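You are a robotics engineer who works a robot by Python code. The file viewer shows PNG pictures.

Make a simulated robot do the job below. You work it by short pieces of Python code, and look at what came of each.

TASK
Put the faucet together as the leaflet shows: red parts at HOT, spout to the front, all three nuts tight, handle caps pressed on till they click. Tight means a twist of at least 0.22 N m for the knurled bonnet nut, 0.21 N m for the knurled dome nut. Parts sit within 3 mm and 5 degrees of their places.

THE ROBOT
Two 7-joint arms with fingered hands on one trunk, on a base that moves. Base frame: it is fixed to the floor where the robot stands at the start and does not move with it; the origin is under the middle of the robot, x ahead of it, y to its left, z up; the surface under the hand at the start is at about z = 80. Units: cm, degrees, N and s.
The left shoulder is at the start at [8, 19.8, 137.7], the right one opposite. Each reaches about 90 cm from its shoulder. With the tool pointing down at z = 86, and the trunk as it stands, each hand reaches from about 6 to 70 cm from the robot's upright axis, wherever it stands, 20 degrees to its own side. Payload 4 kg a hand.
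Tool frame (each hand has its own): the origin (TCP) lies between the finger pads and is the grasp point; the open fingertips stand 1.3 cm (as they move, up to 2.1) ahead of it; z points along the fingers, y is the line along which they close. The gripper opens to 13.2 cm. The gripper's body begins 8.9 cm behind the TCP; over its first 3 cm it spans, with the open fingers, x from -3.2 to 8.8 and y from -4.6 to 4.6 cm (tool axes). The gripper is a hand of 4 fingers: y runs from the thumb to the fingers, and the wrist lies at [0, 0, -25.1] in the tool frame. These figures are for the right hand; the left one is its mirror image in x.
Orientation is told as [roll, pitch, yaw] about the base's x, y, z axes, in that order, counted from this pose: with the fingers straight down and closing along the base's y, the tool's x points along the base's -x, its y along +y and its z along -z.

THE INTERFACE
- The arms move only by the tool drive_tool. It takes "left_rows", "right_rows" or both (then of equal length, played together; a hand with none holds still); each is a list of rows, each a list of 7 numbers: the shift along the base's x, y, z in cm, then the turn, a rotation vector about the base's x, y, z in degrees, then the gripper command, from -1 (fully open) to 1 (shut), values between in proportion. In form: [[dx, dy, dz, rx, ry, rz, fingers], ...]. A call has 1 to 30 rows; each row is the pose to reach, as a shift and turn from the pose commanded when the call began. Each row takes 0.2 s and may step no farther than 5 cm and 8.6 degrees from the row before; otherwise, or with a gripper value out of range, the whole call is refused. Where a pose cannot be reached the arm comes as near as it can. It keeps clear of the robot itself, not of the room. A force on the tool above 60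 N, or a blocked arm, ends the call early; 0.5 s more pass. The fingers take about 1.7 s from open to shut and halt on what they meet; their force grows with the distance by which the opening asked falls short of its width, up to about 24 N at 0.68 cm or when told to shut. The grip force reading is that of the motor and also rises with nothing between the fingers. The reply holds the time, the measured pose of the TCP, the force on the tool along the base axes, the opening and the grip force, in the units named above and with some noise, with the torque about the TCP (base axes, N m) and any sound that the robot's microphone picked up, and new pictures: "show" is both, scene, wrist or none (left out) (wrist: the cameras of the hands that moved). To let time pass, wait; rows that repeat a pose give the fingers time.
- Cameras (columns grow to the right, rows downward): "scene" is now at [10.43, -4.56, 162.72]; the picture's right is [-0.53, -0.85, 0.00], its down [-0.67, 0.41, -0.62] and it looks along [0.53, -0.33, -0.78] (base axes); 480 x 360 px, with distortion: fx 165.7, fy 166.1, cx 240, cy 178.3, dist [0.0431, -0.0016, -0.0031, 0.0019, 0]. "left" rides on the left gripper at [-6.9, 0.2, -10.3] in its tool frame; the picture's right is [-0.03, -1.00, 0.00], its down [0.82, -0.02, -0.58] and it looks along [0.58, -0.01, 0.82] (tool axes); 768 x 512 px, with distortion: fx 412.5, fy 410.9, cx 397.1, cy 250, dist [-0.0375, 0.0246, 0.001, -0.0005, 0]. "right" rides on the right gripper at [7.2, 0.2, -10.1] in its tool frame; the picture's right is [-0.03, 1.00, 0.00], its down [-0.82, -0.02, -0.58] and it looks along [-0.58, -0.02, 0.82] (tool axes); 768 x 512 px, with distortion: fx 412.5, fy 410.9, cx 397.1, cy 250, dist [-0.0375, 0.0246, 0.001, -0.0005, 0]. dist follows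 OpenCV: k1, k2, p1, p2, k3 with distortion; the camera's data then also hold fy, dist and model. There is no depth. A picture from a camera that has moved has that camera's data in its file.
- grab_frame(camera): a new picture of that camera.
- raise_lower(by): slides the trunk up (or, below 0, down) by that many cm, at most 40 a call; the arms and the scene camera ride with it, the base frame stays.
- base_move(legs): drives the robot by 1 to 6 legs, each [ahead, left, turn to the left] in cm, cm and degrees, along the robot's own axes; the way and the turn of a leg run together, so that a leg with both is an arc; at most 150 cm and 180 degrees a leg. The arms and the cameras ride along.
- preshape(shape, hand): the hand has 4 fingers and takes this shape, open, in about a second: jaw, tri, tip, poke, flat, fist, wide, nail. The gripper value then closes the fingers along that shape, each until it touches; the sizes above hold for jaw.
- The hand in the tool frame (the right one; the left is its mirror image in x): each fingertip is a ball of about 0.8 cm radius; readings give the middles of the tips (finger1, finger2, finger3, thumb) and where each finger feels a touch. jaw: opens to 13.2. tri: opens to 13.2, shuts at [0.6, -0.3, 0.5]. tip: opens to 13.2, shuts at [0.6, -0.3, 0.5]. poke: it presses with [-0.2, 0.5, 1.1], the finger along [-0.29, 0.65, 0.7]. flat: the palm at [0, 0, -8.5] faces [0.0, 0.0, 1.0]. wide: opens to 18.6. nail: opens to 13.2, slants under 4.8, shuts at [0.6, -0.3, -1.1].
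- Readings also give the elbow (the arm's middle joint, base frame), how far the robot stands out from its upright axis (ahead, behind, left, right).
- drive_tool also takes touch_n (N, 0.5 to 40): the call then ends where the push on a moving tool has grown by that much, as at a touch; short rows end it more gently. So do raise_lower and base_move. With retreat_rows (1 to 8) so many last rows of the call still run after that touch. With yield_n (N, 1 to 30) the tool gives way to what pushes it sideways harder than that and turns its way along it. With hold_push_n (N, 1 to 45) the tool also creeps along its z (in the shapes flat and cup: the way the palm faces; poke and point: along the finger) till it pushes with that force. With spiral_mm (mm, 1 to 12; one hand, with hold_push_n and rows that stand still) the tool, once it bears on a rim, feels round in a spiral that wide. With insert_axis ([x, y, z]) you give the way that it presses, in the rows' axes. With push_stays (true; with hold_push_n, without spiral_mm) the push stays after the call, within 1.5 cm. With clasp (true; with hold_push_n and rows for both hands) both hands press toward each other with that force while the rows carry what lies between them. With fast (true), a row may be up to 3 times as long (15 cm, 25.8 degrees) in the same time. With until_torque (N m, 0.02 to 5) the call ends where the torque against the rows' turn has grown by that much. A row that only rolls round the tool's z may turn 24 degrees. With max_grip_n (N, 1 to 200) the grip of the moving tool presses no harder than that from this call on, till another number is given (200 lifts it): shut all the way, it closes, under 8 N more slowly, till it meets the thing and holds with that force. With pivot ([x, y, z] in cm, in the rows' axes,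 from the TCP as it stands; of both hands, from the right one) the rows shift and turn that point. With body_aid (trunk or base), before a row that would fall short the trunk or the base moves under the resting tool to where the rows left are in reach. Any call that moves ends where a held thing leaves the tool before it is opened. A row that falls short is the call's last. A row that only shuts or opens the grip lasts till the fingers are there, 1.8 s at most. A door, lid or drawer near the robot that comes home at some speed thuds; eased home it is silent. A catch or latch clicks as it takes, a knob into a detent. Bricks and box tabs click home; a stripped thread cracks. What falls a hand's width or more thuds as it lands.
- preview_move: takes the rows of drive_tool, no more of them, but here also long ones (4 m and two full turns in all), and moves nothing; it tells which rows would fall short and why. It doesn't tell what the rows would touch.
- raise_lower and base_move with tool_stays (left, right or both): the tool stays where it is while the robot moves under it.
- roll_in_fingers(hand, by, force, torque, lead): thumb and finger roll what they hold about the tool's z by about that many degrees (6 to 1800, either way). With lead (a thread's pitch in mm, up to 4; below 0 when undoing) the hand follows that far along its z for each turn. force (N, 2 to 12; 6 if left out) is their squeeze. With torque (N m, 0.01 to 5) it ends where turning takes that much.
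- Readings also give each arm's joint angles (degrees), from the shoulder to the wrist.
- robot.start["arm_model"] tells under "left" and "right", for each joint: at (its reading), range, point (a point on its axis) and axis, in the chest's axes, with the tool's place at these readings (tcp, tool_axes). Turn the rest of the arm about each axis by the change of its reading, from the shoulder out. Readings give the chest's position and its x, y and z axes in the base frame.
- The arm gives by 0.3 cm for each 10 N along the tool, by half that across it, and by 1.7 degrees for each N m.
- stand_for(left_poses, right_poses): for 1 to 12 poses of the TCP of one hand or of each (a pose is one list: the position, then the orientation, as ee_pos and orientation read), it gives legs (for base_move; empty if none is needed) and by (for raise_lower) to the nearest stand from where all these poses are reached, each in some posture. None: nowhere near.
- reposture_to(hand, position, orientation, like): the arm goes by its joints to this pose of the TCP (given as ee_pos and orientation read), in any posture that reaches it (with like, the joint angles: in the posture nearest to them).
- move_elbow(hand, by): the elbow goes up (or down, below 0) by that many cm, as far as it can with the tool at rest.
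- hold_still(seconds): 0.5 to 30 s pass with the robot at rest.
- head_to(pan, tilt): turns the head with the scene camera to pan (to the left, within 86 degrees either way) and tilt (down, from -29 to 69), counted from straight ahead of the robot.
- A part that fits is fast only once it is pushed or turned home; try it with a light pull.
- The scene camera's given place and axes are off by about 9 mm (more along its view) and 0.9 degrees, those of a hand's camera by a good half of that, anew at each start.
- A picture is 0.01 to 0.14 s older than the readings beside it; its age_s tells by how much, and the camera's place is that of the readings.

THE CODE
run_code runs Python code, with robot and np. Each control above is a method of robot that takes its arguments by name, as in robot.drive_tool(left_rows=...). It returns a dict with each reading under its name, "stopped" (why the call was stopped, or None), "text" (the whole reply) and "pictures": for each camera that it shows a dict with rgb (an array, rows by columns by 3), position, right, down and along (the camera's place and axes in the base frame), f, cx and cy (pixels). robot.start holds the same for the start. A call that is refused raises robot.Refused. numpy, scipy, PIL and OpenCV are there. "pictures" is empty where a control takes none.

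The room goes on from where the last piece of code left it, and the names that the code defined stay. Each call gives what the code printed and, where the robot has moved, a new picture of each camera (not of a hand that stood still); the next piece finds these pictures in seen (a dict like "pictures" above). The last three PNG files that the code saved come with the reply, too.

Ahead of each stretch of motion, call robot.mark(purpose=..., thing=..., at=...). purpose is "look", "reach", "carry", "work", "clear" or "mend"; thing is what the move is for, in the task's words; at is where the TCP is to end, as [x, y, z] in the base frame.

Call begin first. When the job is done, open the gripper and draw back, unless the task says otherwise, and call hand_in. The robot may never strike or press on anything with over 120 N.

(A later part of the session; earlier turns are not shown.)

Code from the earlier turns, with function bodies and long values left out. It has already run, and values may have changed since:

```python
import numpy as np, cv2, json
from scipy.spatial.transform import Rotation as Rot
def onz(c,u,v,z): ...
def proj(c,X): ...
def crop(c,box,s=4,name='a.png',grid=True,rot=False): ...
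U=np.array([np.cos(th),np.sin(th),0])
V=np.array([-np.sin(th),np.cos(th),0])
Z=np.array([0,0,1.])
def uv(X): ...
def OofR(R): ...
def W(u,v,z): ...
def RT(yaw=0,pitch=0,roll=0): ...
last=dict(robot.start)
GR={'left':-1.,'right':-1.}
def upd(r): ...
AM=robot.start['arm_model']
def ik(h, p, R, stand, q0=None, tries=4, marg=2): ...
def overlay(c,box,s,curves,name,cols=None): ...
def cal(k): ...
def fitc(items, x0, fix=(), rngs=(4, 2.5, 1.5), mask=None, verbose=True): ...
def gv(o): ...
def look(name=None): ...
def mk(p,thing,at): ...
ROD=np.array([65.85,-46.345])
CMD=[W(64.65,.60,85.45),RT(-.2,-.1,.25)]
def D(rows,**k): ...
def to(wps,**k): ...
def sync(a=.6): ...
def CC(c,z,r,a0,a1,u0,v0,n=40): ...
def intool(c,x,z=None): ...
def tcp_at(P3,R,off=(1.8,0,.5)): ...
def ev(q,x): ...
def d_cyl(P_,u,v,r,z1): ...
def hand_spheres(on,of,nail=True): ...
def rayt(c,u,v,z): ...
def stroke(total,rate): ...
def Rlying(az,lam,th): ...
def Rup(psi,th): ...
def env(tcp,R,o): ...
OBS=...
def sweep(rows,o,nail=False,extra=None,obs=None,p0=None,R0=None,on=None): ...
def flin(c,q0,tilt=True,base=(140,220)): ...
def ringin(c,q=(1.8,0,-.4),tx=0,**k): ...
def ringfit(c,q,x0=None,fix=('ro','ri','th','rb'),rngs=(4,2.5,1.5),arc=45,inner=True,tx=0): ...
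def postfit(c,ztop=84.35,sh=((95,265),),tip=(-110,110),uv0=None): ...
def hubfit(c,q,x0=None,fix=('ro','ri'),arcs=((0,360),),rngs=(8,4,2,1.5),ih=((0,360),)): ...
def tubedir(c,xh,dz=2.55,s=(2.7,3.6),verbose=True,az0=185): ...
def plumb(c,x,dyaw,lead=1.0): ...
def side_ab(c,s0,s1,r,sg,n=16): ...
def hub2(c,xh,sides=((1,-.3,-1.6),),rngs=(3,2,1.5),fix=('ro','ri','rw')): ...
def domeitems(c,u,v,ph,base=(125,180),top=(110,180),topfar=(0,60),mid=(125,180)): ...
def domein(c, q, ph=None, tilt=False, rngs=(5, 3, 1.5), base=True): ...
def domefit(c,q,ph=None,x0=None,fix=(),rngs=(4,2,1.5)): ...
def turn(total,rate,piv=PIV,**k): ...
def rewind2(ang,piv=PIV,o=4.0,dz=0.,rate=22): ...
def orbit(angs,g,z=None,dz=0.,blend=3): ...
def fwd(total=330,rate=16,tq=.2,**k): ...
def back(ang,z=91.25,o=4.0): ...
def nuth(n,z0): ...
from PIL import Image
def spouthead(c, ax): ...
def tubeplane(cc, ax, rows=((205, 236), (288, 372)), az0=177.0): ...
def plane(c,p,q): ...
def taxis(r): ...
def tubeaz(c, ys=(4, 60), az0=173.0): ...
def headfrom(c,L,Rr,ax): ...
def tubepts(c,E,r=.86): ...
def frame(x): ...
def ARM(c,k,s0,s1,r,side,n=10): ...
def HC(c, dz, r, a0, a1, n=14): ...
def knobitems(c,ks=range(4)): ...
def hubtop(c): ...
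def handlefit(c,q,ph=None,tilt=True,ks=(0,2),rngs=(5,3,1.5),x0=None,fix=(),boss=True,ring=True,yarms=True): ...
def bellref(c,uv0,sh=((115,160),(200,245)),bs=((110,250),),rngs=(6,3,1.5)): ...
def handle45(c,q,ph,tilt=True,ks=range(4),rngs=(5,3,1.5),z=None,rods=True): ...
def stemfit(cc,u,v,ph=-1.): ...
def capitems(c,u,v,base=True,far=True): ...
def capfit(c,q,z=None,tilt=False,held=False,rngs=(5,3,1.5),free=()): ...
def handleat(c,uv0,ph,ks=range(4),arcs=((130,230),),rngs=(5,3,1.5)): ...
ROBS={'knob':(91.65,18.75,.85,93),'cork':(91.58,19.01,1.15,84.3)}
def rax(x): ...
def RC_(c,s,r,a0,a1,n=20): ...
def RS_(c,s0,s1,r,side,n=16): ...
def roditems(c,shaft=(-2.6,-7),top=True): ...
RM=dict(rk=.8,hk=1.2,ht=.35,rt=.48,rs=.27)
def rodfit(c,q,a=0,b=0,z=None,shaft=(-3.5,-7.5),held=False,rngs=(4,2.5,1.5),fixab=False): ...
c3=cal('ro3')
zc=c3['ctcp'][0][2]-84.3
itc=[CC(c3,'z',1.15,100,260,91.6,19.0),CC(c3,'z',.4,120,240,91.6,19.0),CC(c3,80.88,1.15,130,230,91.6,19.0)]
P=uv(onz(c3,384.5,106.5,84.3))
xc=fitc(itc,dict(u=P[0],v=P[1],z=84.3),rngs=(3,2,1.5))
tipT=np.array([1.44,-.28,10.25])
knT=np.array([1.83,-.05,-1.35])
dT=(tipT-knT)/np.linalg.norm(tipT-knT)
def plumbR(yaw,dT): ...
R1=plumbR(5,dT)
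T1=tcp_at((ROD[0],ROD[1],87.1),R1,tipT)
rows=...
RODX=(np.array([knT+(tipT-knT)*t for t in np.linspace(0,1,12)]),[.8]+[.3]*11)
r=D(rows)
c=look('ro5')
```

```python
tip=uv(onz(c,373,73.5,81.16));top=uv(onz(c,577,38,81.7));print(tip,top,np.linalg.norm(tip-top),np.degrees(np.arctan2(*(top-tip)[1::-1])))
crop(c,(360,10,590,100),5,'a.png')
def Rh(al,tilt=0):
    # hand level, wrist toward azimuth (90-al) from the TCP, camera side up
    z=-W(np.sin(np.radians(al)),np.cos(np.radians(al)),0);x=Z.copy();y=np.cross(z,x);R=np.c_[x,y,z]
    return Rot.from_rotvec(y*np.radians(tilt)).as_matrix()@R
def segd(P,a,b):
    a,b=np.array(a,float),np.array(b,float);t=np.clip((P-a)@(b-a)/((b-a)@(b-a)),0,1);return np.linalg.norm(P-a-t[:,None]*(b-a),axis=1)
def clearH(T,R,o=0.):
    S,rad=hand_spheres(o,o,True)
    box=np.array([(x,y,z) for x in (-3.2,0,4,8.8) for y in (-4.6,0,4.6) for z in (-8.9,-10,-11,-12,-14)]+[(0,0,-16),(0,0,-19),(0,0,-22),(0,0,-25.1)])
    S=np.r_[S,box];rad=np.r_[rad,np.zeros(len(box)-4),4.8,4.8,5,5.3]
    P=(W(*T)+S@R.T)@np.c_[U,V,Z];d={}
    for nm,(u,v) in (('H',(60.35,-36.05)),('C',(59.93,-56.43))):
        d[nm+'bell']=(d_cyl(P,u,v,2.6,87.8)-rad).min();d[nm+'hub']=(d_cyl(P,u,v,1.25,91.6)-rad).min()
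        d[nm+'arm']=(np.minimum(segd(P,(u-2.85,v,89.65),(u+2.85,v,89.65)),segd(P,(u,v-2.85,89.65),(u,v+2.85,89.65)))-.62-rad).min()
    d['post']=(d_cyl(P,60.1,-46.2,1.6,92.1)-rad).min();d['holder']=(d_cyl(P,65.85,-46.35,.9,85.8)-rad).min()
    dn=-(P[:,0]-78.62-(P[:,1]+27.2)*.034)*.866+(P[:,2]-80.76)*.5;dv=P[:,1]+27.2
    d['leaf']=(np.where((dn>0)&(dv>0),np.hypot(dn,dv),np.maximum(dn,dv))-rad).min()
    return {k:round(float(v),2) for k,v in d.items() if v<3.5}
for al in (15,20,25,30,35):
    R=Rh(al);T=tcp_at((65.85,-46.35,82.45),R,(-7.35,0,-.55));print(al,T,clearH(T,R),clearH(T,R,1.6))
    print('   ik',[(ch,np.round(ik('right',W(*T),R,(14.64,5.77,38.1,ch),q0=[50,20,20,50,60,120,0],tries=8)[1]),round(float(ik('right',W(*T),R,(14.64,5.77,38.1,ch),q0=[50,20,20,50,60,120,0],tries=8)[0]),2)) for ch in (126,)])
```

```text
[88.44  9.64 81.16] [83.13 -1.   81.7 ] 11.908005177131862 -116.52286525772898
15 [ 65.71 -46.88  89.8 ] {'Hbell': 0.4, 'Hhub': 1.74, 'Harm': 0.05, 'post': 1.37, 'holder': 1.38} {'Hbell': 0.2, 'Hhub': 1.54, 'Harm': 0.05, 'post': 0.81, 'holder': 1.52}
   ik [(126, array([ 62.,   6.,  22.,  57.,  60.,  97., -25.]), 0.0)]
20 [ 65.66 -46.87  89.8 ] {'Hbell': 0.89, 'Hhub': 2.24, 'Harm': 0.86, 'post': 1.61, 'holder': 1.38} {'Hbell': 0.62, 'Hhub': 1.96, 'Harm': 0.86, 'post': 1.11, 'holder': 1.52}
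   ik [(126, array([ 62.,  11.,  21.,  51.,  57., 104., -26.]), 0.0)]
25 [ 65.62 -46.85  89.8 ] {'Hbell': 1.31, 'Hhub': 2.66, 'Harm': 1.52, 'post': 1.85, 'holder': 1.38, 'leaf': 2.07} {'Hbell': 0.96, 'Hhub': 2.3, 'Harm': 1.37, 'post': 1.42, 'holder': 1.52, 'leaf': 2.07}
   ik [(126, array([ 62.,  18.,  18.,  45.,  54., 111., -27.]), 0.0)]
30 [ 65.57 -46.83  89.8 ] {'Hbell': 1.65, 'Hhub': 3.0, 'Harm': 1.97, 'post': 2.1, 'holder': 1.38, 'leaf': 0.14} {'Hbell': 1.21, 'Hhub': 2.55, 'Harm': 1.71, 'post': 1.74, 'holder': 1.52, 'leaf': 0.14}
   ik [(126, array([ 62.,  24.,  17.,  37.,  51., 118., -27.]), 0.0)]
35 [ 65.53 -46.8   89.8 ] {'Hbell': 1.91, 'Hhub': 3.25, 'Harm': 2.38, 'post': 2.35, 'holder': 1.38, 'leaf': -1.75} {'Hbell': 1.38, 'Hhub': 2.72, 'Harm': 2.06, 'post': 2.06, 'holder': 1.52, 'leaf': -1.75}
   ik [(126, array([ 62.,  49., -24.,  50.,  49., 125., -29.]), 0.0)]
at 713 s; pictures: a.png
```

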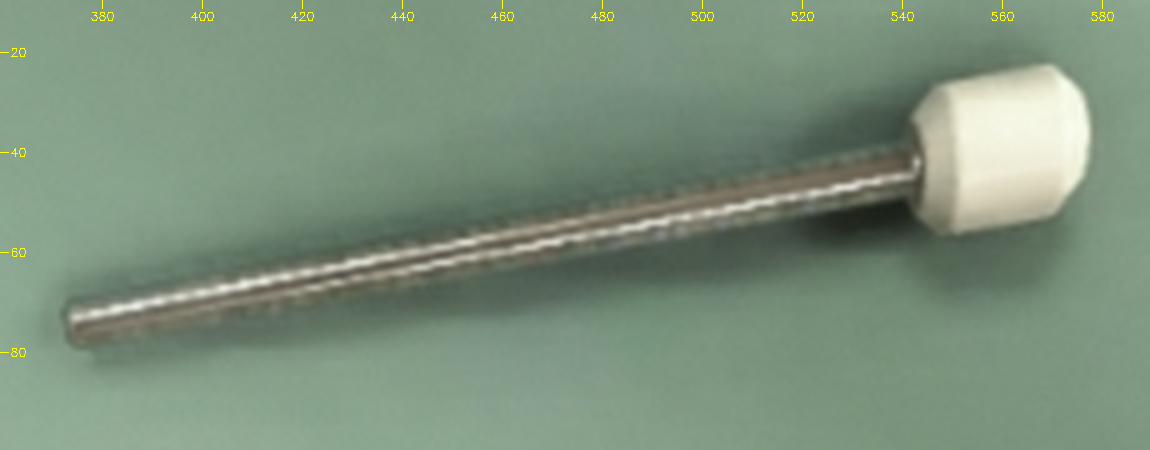

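```python
import inspect
print(OBS,RM,uv(CMD[0]),OofR(CMD[1]))
c=look('h0');Image.fromarray(c['rgb']).save('a.png')
s=robot.grab_frame(camera='scene');
s=s['pictures']['scene'] if 'pictures' in s else s
Image.fromarray(s['rgb']).resize((1440,1080),Image.LANCZOS).save('b.png')
```

```text
{'hot': (60.3, -36, 2.55, 87.8), 'rodh': (65.85, -46.35, 0.9, 85.8), 'ball1': (50, -22.5, 3, 86), 'ball2': (50, -16, 3, 86), 'cold': (59.92, -56.43, 2.55, 87.8), 'peg': (91.3, -19.55, 0.8, 84.3), 'hubc': (60.1, -46.25, 1.62, 89.05), 'nut': (60.1, -46.2, 1.41, 92.1), 't0': (49.5, -46.05, 1.0, 91.0), 't1': (51, -46.05, 0.9, 91.1), 't2': (52.5, -46.08, 0.9, 90.9), 't3': (54, -46.1, 0.86, 90.1), 't4': (55.7, -46.1, 0.86, 89.0), 'hb': (59.93, -56.43, 1.25, 91.6), 'hr': (60.4, -36.05, 1.25, 91.6)} {'rk': 0.7862154217912098, 'hk': 1.149339175438359, 'ht': 0.33, 'rt': 0.46, 'rs': 0.28212100210930824} [86.56  9.56 96.67] [  0.8   2.  124.6]
at 713 s; pictures: a.png, b.png
```

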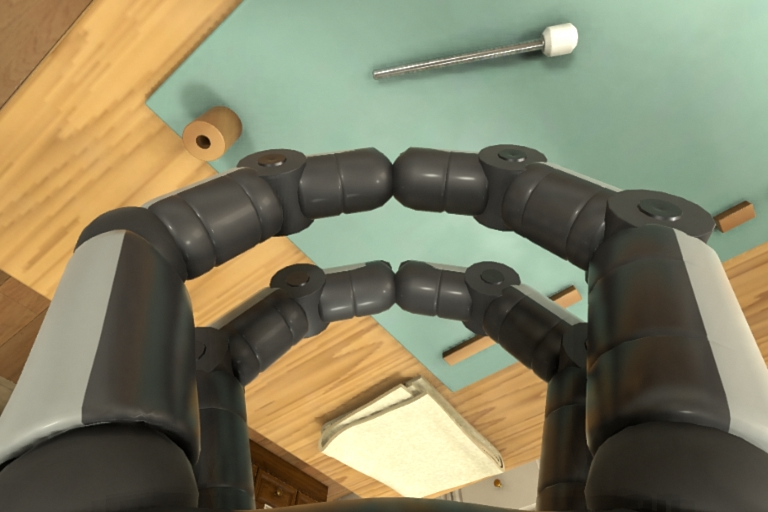

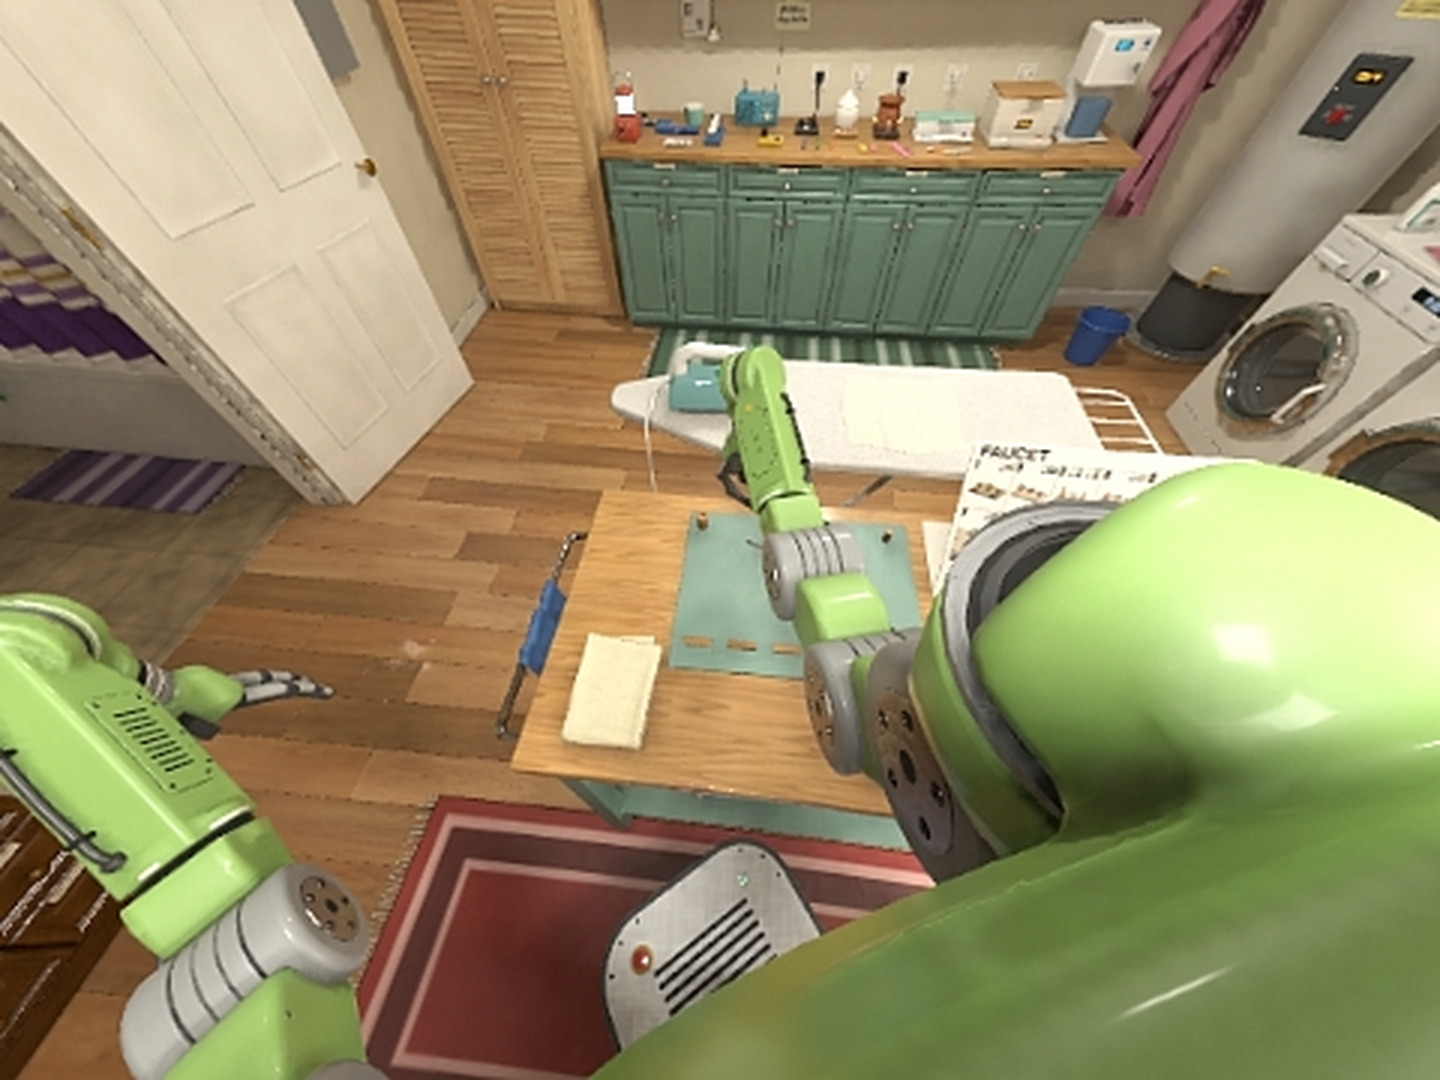

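```python
tip=np.array([88.44,9.64,81.16]);kt=np.array([83.13,-1.0,81.7]);ax=(kt-tip)/np.linalg.norm(kt-tip)
Pg=tip+ax*7.4;print(Pg,ax)
Rg=RT(63.5);print(uv(Rg[:,0]))
rows=to([((Pg[0],Pg[1],96.2),Rg,gv(2.0))],step=3,astep=7.5)
print(len(rows));print(robot.preview_move(right_rows=rows)['text'])
q=np.array(last['right_joint angles'],float)
for r_ in rows:
    R=Rot.from_rotvec(np.radians(r_[3:6])).as_matrix()@CMD[1];e,q=ik('right',CMD[0]+r_[:3],R,(14.64,5.77,38.1,139.3),q,1)
print(e,q.round())
def chain(wps,q,chest,n=6):
    for (p0,R0),(p1,R1) in zip(wps[:-1],wps[1:]):
        for a in np.linspace(0,1,n+1)[1:]:
            p=np.array(p0)+(np.array(p1)-p0)*a;R=Rot.from_rotvec(Rot.from_matrix(R1@R0.T).as_rotvec()*a).as_matrix()@R0
            e,q=ik('right',W(*p),R,(14.64,5.77,38.1,chest),q,1);print(p.round(1),round(e,2),q.round(),clearH(p,R))
    return q
wps=[((Pg[0],Pg[1],83),Rg),((Pg[0],Pg[1],80.75),Rg),((Pg[0]-1,Pg[1]-1,86),Rg),((75,-22,98),Rh(25)),((68,-41,98.5),Rh(24)),((65.62,-46.85,95),Rh(24)),((65.62,-46.85,89.8),Rh(24))]
chain(wps,q,127,4)
print(AM['right']['range'])
```

```text
[85.14  3.03 81.5 ] [-0.45 -0.89  0.05]
[-0.45 -0.89  0.  ]
13
every row is in reach
right fingertips at the last pose, as now bent (base frame): [[79.3, -26.7, 97.3], [81.9, -24.3, 97.3], [82.8, -25.2, 97.3], [80.3, -27.8, 97.3]]
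0.01590767402720287 [ 29.  26.  25.  56. 129. 136. -16.]
[85.1  3.  82.4] 0.06 [ 29.  26.  23.  56. 131. 133. -14.] {}
[85.1  3.  81.9] 0.02 [ 29.  26.  22.  55. 132. 131. -13.] {}
[85.1  3.  81.3] 0.01 [ 29.  26.  22.  55. 133. 130. -12.] {}
[85.1  3.  80.8] 0.01 [ 29.  26.  21.  55. 134. 128. -11.] {}
[84.9  2.8 82.1] 0.11 [ 30.  25.  24.  55. 132. 131. -13.] {}
[84.6  2.5 83.4] 0.05 [ 30.  24.  27.  56. 130. 135. -16.] {}
[84.4  2.3 84.7] 0.05 [ 30.  22.  30.  56. 127. 139. -18.] {}
[84.1  2.  86. ] 0.08 [ 30.  21.  34.  55. 125. 142. -21.] {}
[81.9 -4.  89. ] 0.0 [ 28.  24.  43.  38.  89. 160. -42.] {}
[ 79.6 -10.   92. ] 0.0 [ 27.  27.  52.  13.  70. 160. -44.] {}
[ 77.3 -16.   95. ] 0.64 [ 28.  28.  51.   4.  48. 162. -50.] {}
[ 75. -22.  98.] 1.02 [ 32.  22.  49.   4.  26. 162. -56.] {}
[ 73.2 -26.8  98.1] 0.1 [ 37.  17.  52.   9.  30. 155. -53.] {}
[ 71.5 -31.5  98.2] 0.0 [ 42.  10.  55.  17.  37. 142. -47.] {}
[ 69.8 -36.2  98.4] 0.0 [ 48.   6.  51.  30.  43. 131. -44.] {}
[ 68.  -41.   98.5] 0.0 [ 54.   4.  50.  34.  49. 121. -40.] {}
[ 67.4 -42.5  97.6] 0.0 [ 56.   4.  49.  35.  50. 118. -37.] {}
[ 66.8 -43.9  96.8] 0.0 [ 58.   5.  47.  35.  52. 115. -35.] {'Hhub': 3.3}
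[ 66.2 -45.4  95.9] 0.0 [ 60.   5.  46.  34.  53. 112. -32.] {'Hhub': 2.95, 'Harm': 3.16}
[ 65.6 -46.8  95. ] 0.01 [ 62.   6.  44.  34.  55. 110. -29.] {'Hhub': 2.89, 'Harm': 2.32, 'post': 2.01}
[ 65.6 -46.8  93.7] 0.0 [ 62.   8.  42.  32.  55. 110. -27.] {'Hbell': 3.45, 'Hhub': 2.58, 'Harm': 1.56, 'post': 1.8}
[ 65.6 -46.8  92.4] 0.0 [ 62.   9.  39.  31.  55. 110. -25.] {'Hbell': 2.48, 'Hhub': 2.57, 'Harm': 1.13, 'post': 1.8}
[ 65.6 -46.8  91.1] 0.0 [ 62.  11.  37.  29.  55. 110. -22.] {'Hbell': 1.64, 'Hhub': 2.57, 'Harm': 1.0, 'post': 1.8, 'holder': 2.68, 'leaf': 3.05}
[ 65.6 -46.8  89.8] 0.0 [ 62.  13.  33.  28.  55. 110. -20.] {'Hbell': 1.23, 'Hhub': 2.57, 'Harm': 1.39, 'post': 1.8, 'holder': 1.38, 'leaf': 2.46}
[[-107.0, 107.0], [-66.0, 124.0], [-26.0, 95.0], [2.0, 147.0], [-164.0, 164.0], [-164.0, 164.0], [-172.0, 172.0]]
at 713 s; pictures: scene
```

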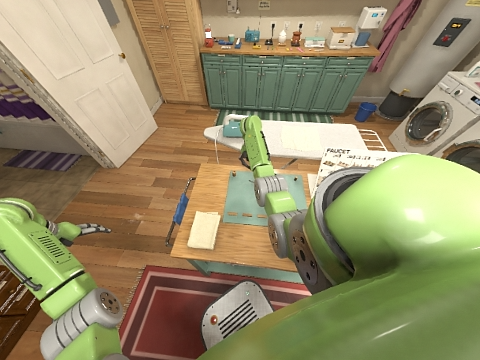

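```python
xg=W(*ax);yg=Rg[:,1]-xg*(xg@Rg[:,1]);yg/=np.linalg.norm(yg);Rg2=np.c_[xg,yg,np.cross(xg,yg)]
print(uv(Rg2[:,2]),OofR(Rg2))
mk('mend','lift rod',W(Pg[0],Pg[1],80.7))
r=D(to([((Pg[0],Pg[1],95.6),Rg2,gv(2.0))],step=3,astep=7.5))
c=look('h1');Image.fromarray(c['rgb']).save('a.png');print(last['right_opening'] if 'right_opening' in last else [k for k in last])
```

```text
[-0.02 -0.04 -1.  ] [-0.    2.6  43.68]
t=715.9 right uvz=[85.12  2.94 95.7 ] o=[ 0.1  2.5 63.6] F=[ 0.48 -0.15  0.2 ] T=[-0.01, 0.02, 0.01] open=1.84 gf=0.0 stop=None
   read-cmd [-0.02 -0.09  0.1 ] [ 0.1  -0.1   0.12] J [28.4, 25.3, 25.0, 55.6, 126.1, 137.1, -16.4]
1.84
at 716 s; pictures: scene, right, a.png
```

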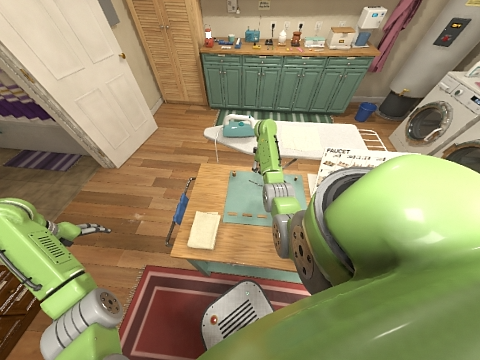

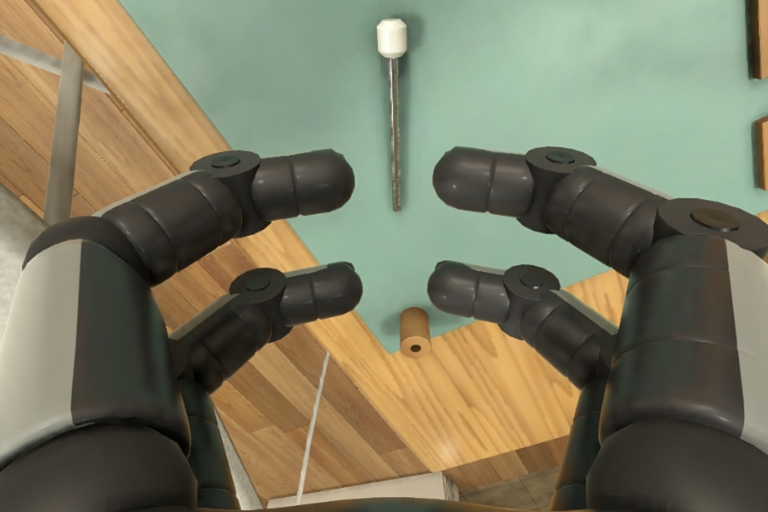

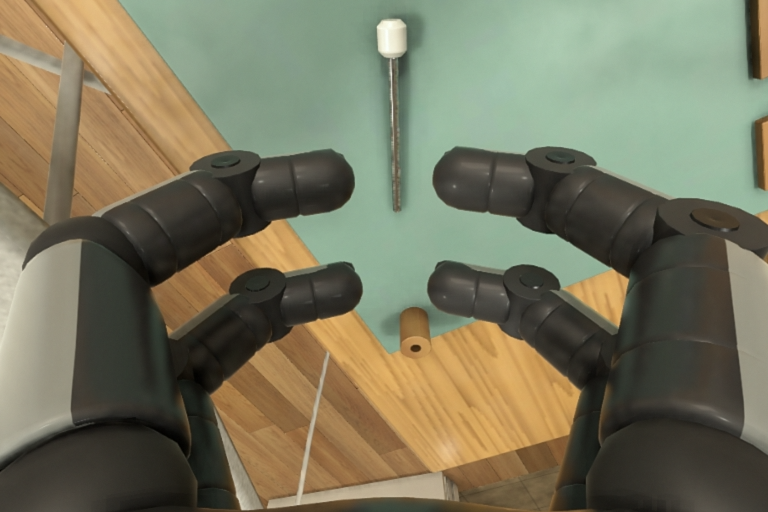

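```python
c=cal('h1')
print(uv(onz(c,397.5,211,81.16)),uv(onz(c,391.5,19,81.9)))
print([ (k,last[k]) for k in last if 'chest' in k or 'left_ee' in k])
r=robot.raise_lower(by=-12.6);upd(r);print(r['text']);sync(1)
c=look('h2');Image.fromarray(c['rgb']).save('a.png');print(uv(CMD[0]),OofR(CMD[1]))
```

```text
[88.2   9.3  81.16] [83.08 -1.34 81.9 ]
[('left_ee_pos', [56.71, 48.15, 101.4]), ('chest position', [16.2, 0.33, 139.11]), ('chest axes', [[0.95, 0.3122, -0.0028], [-0.3122, 0.95, 0.0004], [0.0028, 0.0004, 1.0]])]
t: 718.0
left_ee_pos: [56.61, 48.06, 88.82]
left_orientation: [0.2, 0.0, 55.0]
left_wrist_force: [0.5, -0.2, -0.2]
left_torque: [0.04, 0.02, -0.03]
left_opening: 13.2
left_finger_force: 0.0
left_shape: jaw
left_fingertips: [[-1.84, 7.43, 0.47], [1.75, 7.39, 0.51], [1.81, -7.44, 0.51], [-1.77, -7.35, 0.53]]
left_joint angles: [15.9, 10.6, 41.5, 66.0, 105.6, 163.9, -143.4]
left_elbow: [32.7, 31.9, 102.29]
right_ee_pos: [80.94, -26.03, 83.12]
right_orientation: [0.1, 2.6, 43.9]
right_wrist_force: [0.3, -0.1, -0.3]
right_torque: [-0.02, -0.02, 0.01]
right_opening: 1.84
right_finger_force: 0.1
right_shape: nail
right_fingertips: [[1.79, 1.81, -1.05], [-1.81, 1.82, -1.06], [-1.81, -1.79, -0.95], [1.77, -1.83, -1.15]]
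right_joint angles: [28.4, 26.0, 22.8, 57.4, 125.7, 137.6, -16.9]
right_elbow: [51.69, -19.91, 102.73]
trunk travel left (down, up): [-67.1, 16.9]
robot x, y, heading: [15.74, 0.48, 18.3]
stands out: [61.7, 27.5, 41.0, 52.7]
chest position: [16.29, 0.36, 126.74]
chest axes: [[0.95, 0.3122, -0.0025], [-0.3122, 0.95, 0.0004], [0.0025, 0.0004, 1.0]]
head pan, tilt: [-31.7, 51.5]
[84.97  2.93 83.12] [ 0.1  2.6 43.9]
at 718 s; pictures: scene, right, left, a.png
```

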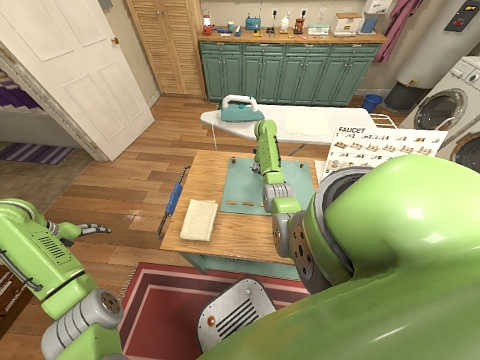

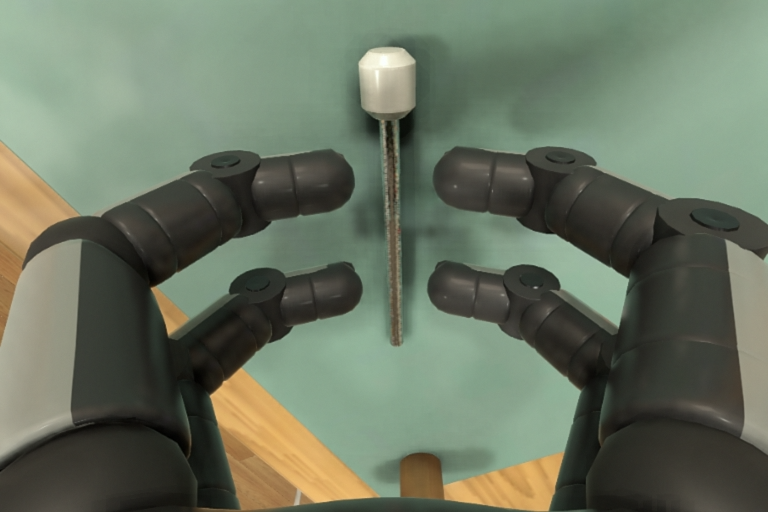

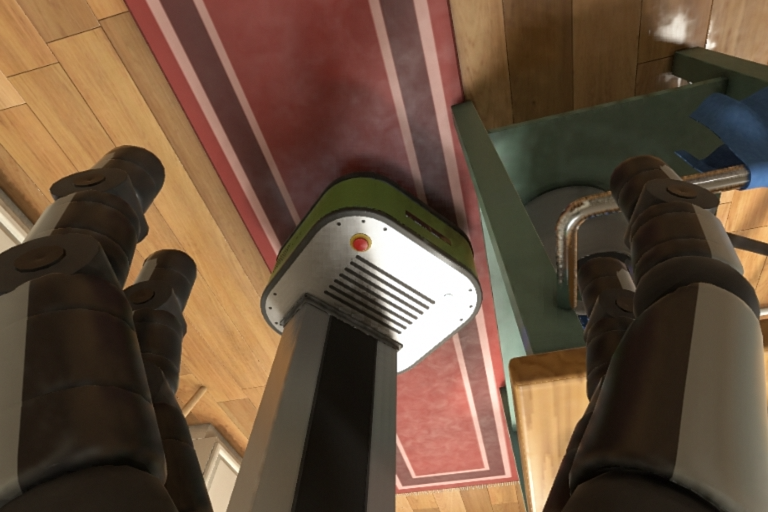

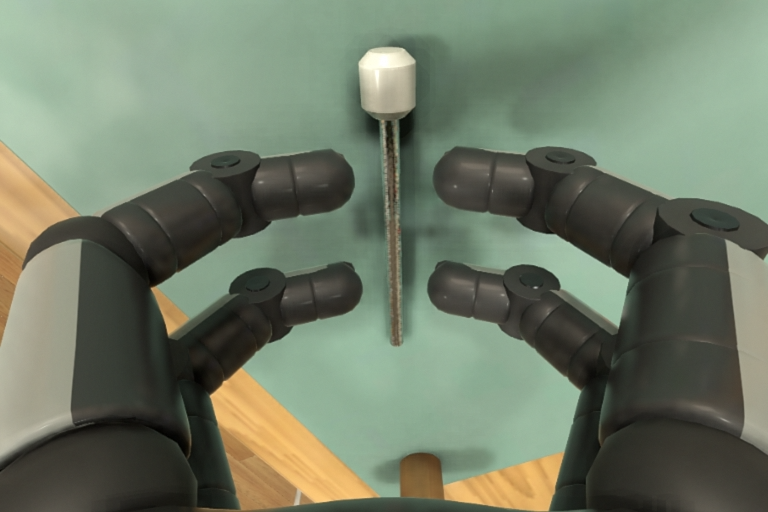

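```python
c=cal('h2')
def lrod(c,x0,shaft=((-2.2,-11),),knob=True):
    # rod in tool frame: shoulder (x,y,z), slopes sy,sz
    p,R=c['ctcp']
    def geo(x):
        a=R@np.array([1,x['sy'],x['sz']]);a/=np.linalg.norm(a);return p+R@np.array([x['x'],x['y'],x['z']]),a
    def side(s0,s1,r,sg,n=16):
        def fn(x):
            o,a=geo(x);e=c['position']-o;e-=a*(e@a);L=np.linalg.norm(e);e/=L;f=np.cross(a,e);k=r/L
            return o+np.outer(np.linspace(s0,s1,n),a)+r*(k*e+sg*np.sqrt(1-k*k)*f)
        return (c,fn)
    def circ(s,r,a0,a1,n=16):
        def fn(x):
            o,a=geo(x);o=o+a*ev(s,x);e=c['position']-o;e-=a*(e@a);e/=np.linalg.norm(e);f=np.cross(a,e);t=np.radians(np.linspace(a0,a1,n))
            return o+r*(np.outer(np.cos(t),e)+np.outer(np.sin(t),f))
        return (c,fn)
    it=[side(*s,RM['rs'],sg) for s in shaft for sg in (1,-1)]
    if knob: it+=[side(-.15,-1.0,RM['rk'],sg,10) for sg in (1,-1)]+[circ(-RM['hk'],RM['rk'],-55,55),circ(RM['ht'],RM['rt'],125,235)]
    return it,geo,circ
q0=rayt(c,387.5,66,1.0);print(q0,rayt(c,396.5,346,1.6))
it,geo,circ=lrod(c,None)
x=fitc(it,dict(x=4.2,y=-.1,z=1.6,sy=0,sz=0),rngs=(8,5,3,1.5))
overlay(c,(320,30,470,370),3,[proj(c,f(x)) for _,f in it+[circ(-11.55,.28,-90,90)]],'a.png')
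o,a=geo(x);print(uv(o),uv(a),uv(o-11.55*a))
```

```text
[ 4.14 -0.12  1.  ] [-7.46 -0.02  1.6 ]
{'x': 4.137, 'y': -0.152, 'z': 1.492, 'sy': -0.011, 'sz': -0.012} n 79 med 0.04
[83.37 -0.81 81.83] [-0.43 -0.9   0.06] [88.38  9.57 81.19]
at 718 s; pictures: a.png
```

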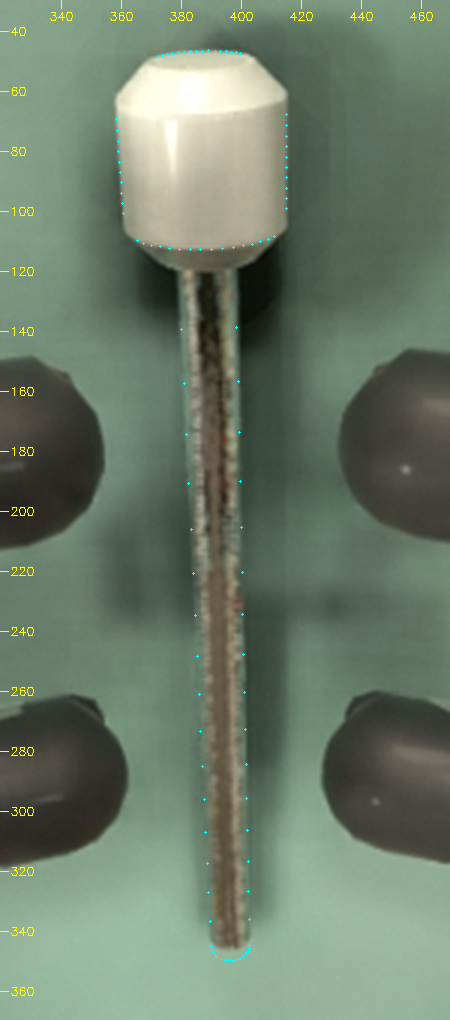

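```python
n_=rayt(c,393.5,179,-1.1);f_=rayt(c,394.8,289,-1.05);print(n_,f_)
dy=(x['y']+x['sy']*(0-x['x']))-(n_[1]+f_[1])/2
d=uv(CMD[1]@np.array([.12,dy,0]));print(dy,d)
rows=[[*W(d[0],d[1],-z),0,0,0,GR['right']] for z in (.5,1.1,1.6,2.0,2.3,2.55,2.8,3.0)]
r=D([[float(v) for v in r_] for r_ in rows],touch_n=2.0)
c=look('h3');Image.fromarray(c['rgb']).save('a.png')
```

```text
[ 1.83  0.   -1.1 ] [-1.89 -0.02 -1.05]
-0.09948865477994911 [ 0.04 -0.15  0.01]
t=720.1 right uvz=[85.13  2.89 80.64] o=[ 0.2  2.6 63.7] F=[-0.73  0.27  0.4 ] T=[0.01, 0.0, -0.02] open=1.89 gf=0.1 stop=stopped in row 8 (right hand): the force on the tool changed by as much as was asked; the commanded pose now lies on the row's line, as far along as the tool got
   read-cmd [0. 0. 0.] [0. 0. 0.] J [28.6, 27.0, 18.7, 57.1, 130.0, 131.5, -12.7]
    stopped in row 8 (right hand): the force on the tool changed by as much as was asked; the commanded pose now lies on the row's line, as far along as the tool got
at 720 s; pictures: scene, right, a.png
```

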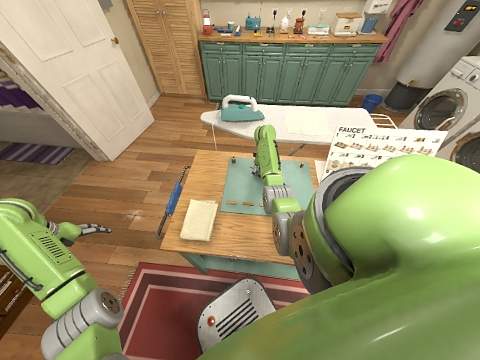

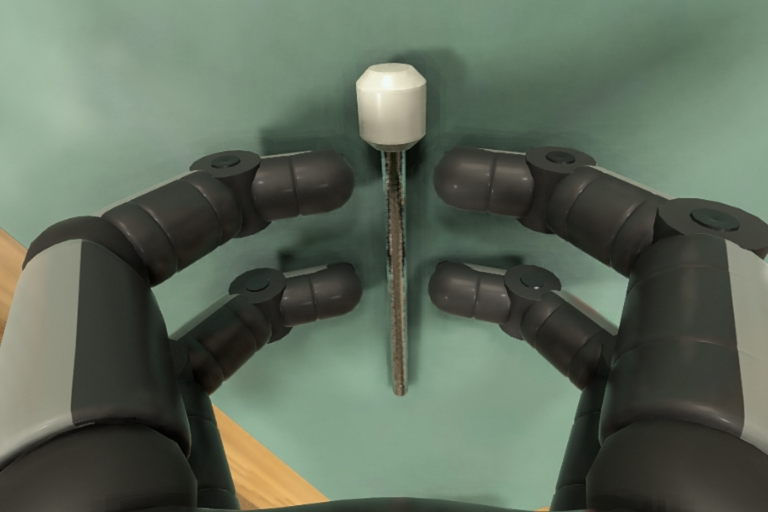

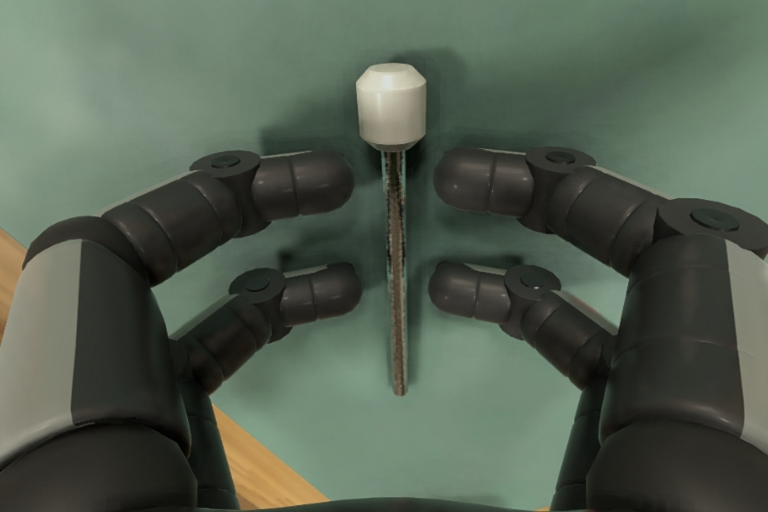

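```python
c=cal('h3');it,geo,circ=lrod(c,None)
x=fitc(it,dict(x=4.14,y=-.05,z=-1.0,sy=-.011,sz=-.012),rngs=(8,5,3,1.5))
overlay(c,(320,50,470,410),3,[proj(c,f(x)) for _,f in it+[circ(-11.55,.28,-90,90)]],'a.png')
print(last['right_fingertips'])
```

```text
{'x': 4.184, 'y': -0.016, 'z': -1.046, 'sy': -0.01, 'sz': -0.002} n 77 med 0.05
[[1.79, 1.81, -1.05], [-1.81, 1.82, -1.06], [-1.79, -1.84, -1.1], [1.77, -1.83, -1.15]]
at 720 s; pictures: a.png
```

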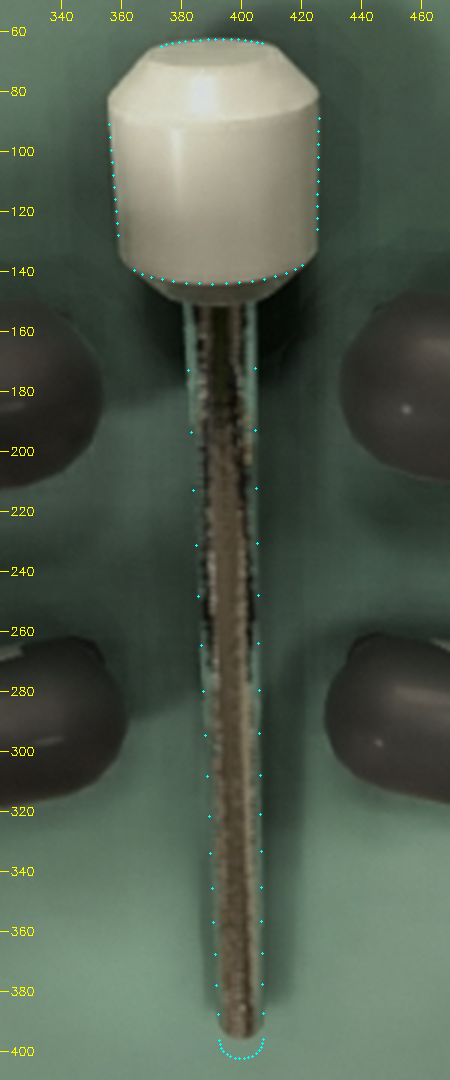

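```python
g=GR['right']
rows=[[0,0,.25,0,0,0,g]]+[[0,0,.25,0,0,0,1.0]]*7
r=D(rows,max_grip_n=7)
c=look('h4');Image.fromarray(c['rgb']).save('a.png');print(r['text'])
```

```text
t=722.8 right uvz=[84.92  2.82 80.97] o=[ 0.1  2.6 63.7] F=[0.5  0.08 2.  ] T=[-0.04, 0.0, 0.02] open=0.12 gf=6.9 stop=None
   read-cmd [-0.21 -0.07  0.08] [-0.1  0.   0. ] J [28.5, 26.8, 19.2, 57.2, 129.5, 132.2, -13.2]
    right_touch: [[1.62, 0.19, -0.48], [-1.98, 0.17, -0.46], [-1.74, -0.27, -0.5], [2.11, -0.45, -0.6]]
t: 722.8
left_ee_pos: [56.6, 48.25, 88.65]
left_orientation: [0.2, 0.0, 55.0]
left_wrist_force: [0.5, -0.7, 0.6]
left_mean force: [-0.08, 0.11, -0.06]
left_torque: [-0.02, 0.0, 0.01]
left_opening: 13.2
left_finger_force: 0.1
left_shape: jaw
left_fingertips: [[-1.84, 7.43, 0.47], [1.75, 7.39, 0.51], [1.81, -7.44, 0.51], [-1.77, -7.35, 0.53]]
left_joint angles: [15.9, 10.8, 41.3, 66.0, 105.7, 163.9, -143.4]
left_elbow: [32.91, 32.21, 102.39]
right_ee_pos: [80.86, -26.11, 80.97]
right_orientation: [0.1, 2.6, 43.9]
right_wrist_force: [0.5, -0.1, 2.0]
right_mean force: [-0.19, 0.03, 1.67]
right_torque: [-0.04, 0.0, 0.02]
right_opening: 0.12
right_finger_force: 6.9
right_shape: nail
right_fingertips: [[1.79, 0.78, -1.08], [-1.81, 0.75, -1.09], [-1.83, -0.79, -1.14], [1.82, -0.97, -1.16]]
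right_touch: [[1.62, 0.19, -0.48], [-1.98, 0.17, -0.46], [-1.74, -0.27, -0.5], [2.11, -0.45, -0.6]]
right_joint angles: [28.5, 26.8, 19.2, 57.2, 129.5, 132.2, -13.2]
right_elbow: [51.51, -19.89, 102.18]
right joints allow a turn about the tool's z of: [180.0, -170.0]
trunk travel left (down, up): [-67.3, 16.7]
robot x, y, heading: [15.74, 0.48, 18.3]
stands out: [61.8, 27.5, 41.0, 52.3]
chest position: [16.22, 0.28, 126.83]
chest axes: [[0.95, 0.3122, -0.0026], [-0.3122, 0.95, 0.0002], [0.0025, 0.0006, 1.0]]
head pan, tilt: [-31.7, 51.5]
at 723 s; pictures: scene, right, a.png
```

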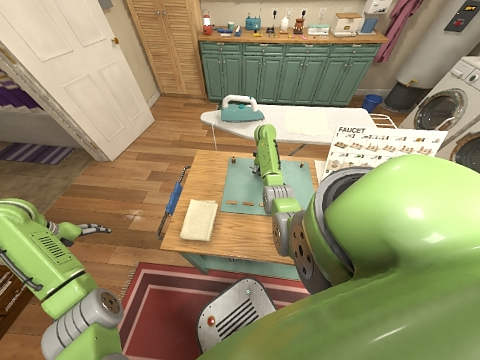

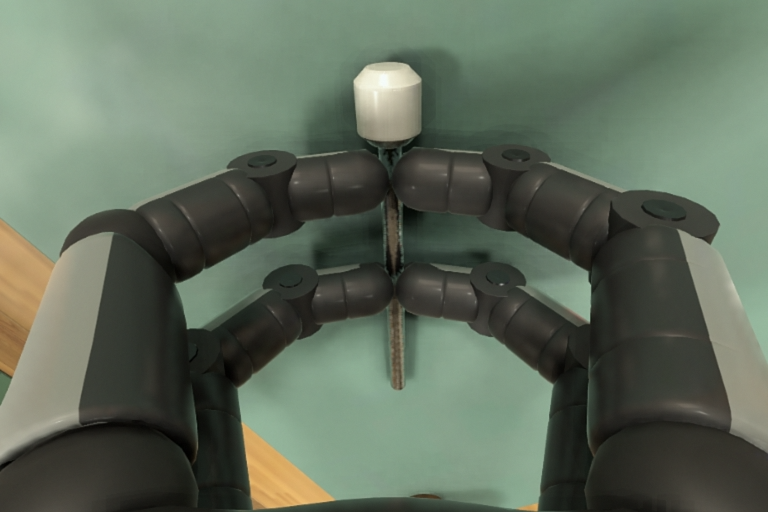

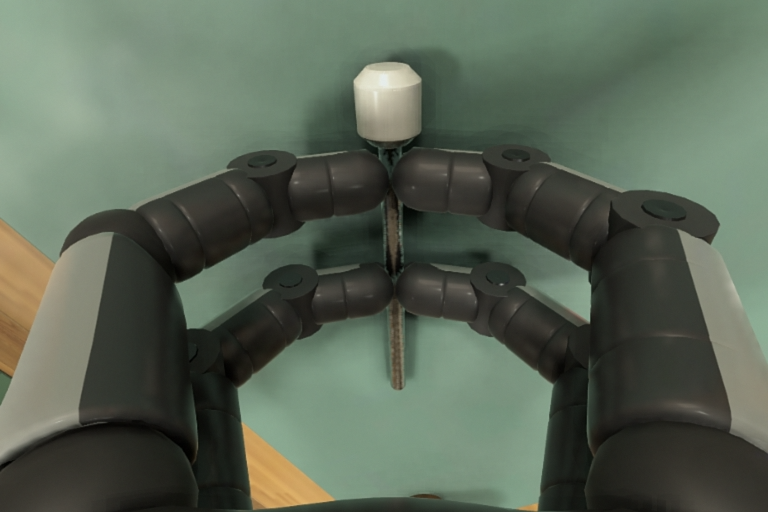

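```python
mk('mend','lift rod',W(85.1,2.9,83.5))
r=D([[0,0,z,0,0,0,1.0] for z in (.3,.8,1.5,2.2,2.6)])
c=look('h5');it,geo,circ=lrod(c,None,shaft=((-3.7,-5.0),(-7.8,-11)))
x=fitc(it,dict(x=4.18,y=-.1,z=-.6,sy=-.011,sz=0),rngs=(8,5,3,1.5))
overlay(c,(320,40,470,410),3,[proj(c,f(x)) for _,f in it+[circ(-11.55,.28,-90,90)]],'a.png');print(last['right_fingertips'],last['right_opening'],last['right_finger_force'])
```

```text
t=724.8 right uvz=[85.08  2.86 83.49] o=[ 0.1  2.6 63.7] F=[ 0.44 -0.05 -0.3 ] T=[-0.01, 0.0, 0.0] open=0.12 gf=7.4 stop=None
   read-cmd [-0.05 -0.03  0.  ] [-0.1  0.   0. ] J [28.5, 26.0, 23.4, 57.3, 125.2, 138.4, -17.6]
    right_touch: [[1.57, 0.28, -0.56], [-2.05, 0.2, -0.56], [-1.62, -0.28, -0.49], [2.16, -0.37, -0.5]]
{'x': 4.149, 'y': -0.111, 'z': -0.715, 'sy': -0.011, 'sz': -0.006} n 103 med 0.03
[[1.81, 0.68, -1.12], [-1.81, 0.75, -1.09], [-1.83, -0.79, -1.14], [1.82, -0.97, -1.16]] 0.12 7.4
at 725 s; pictures: scene, right, a.png
```

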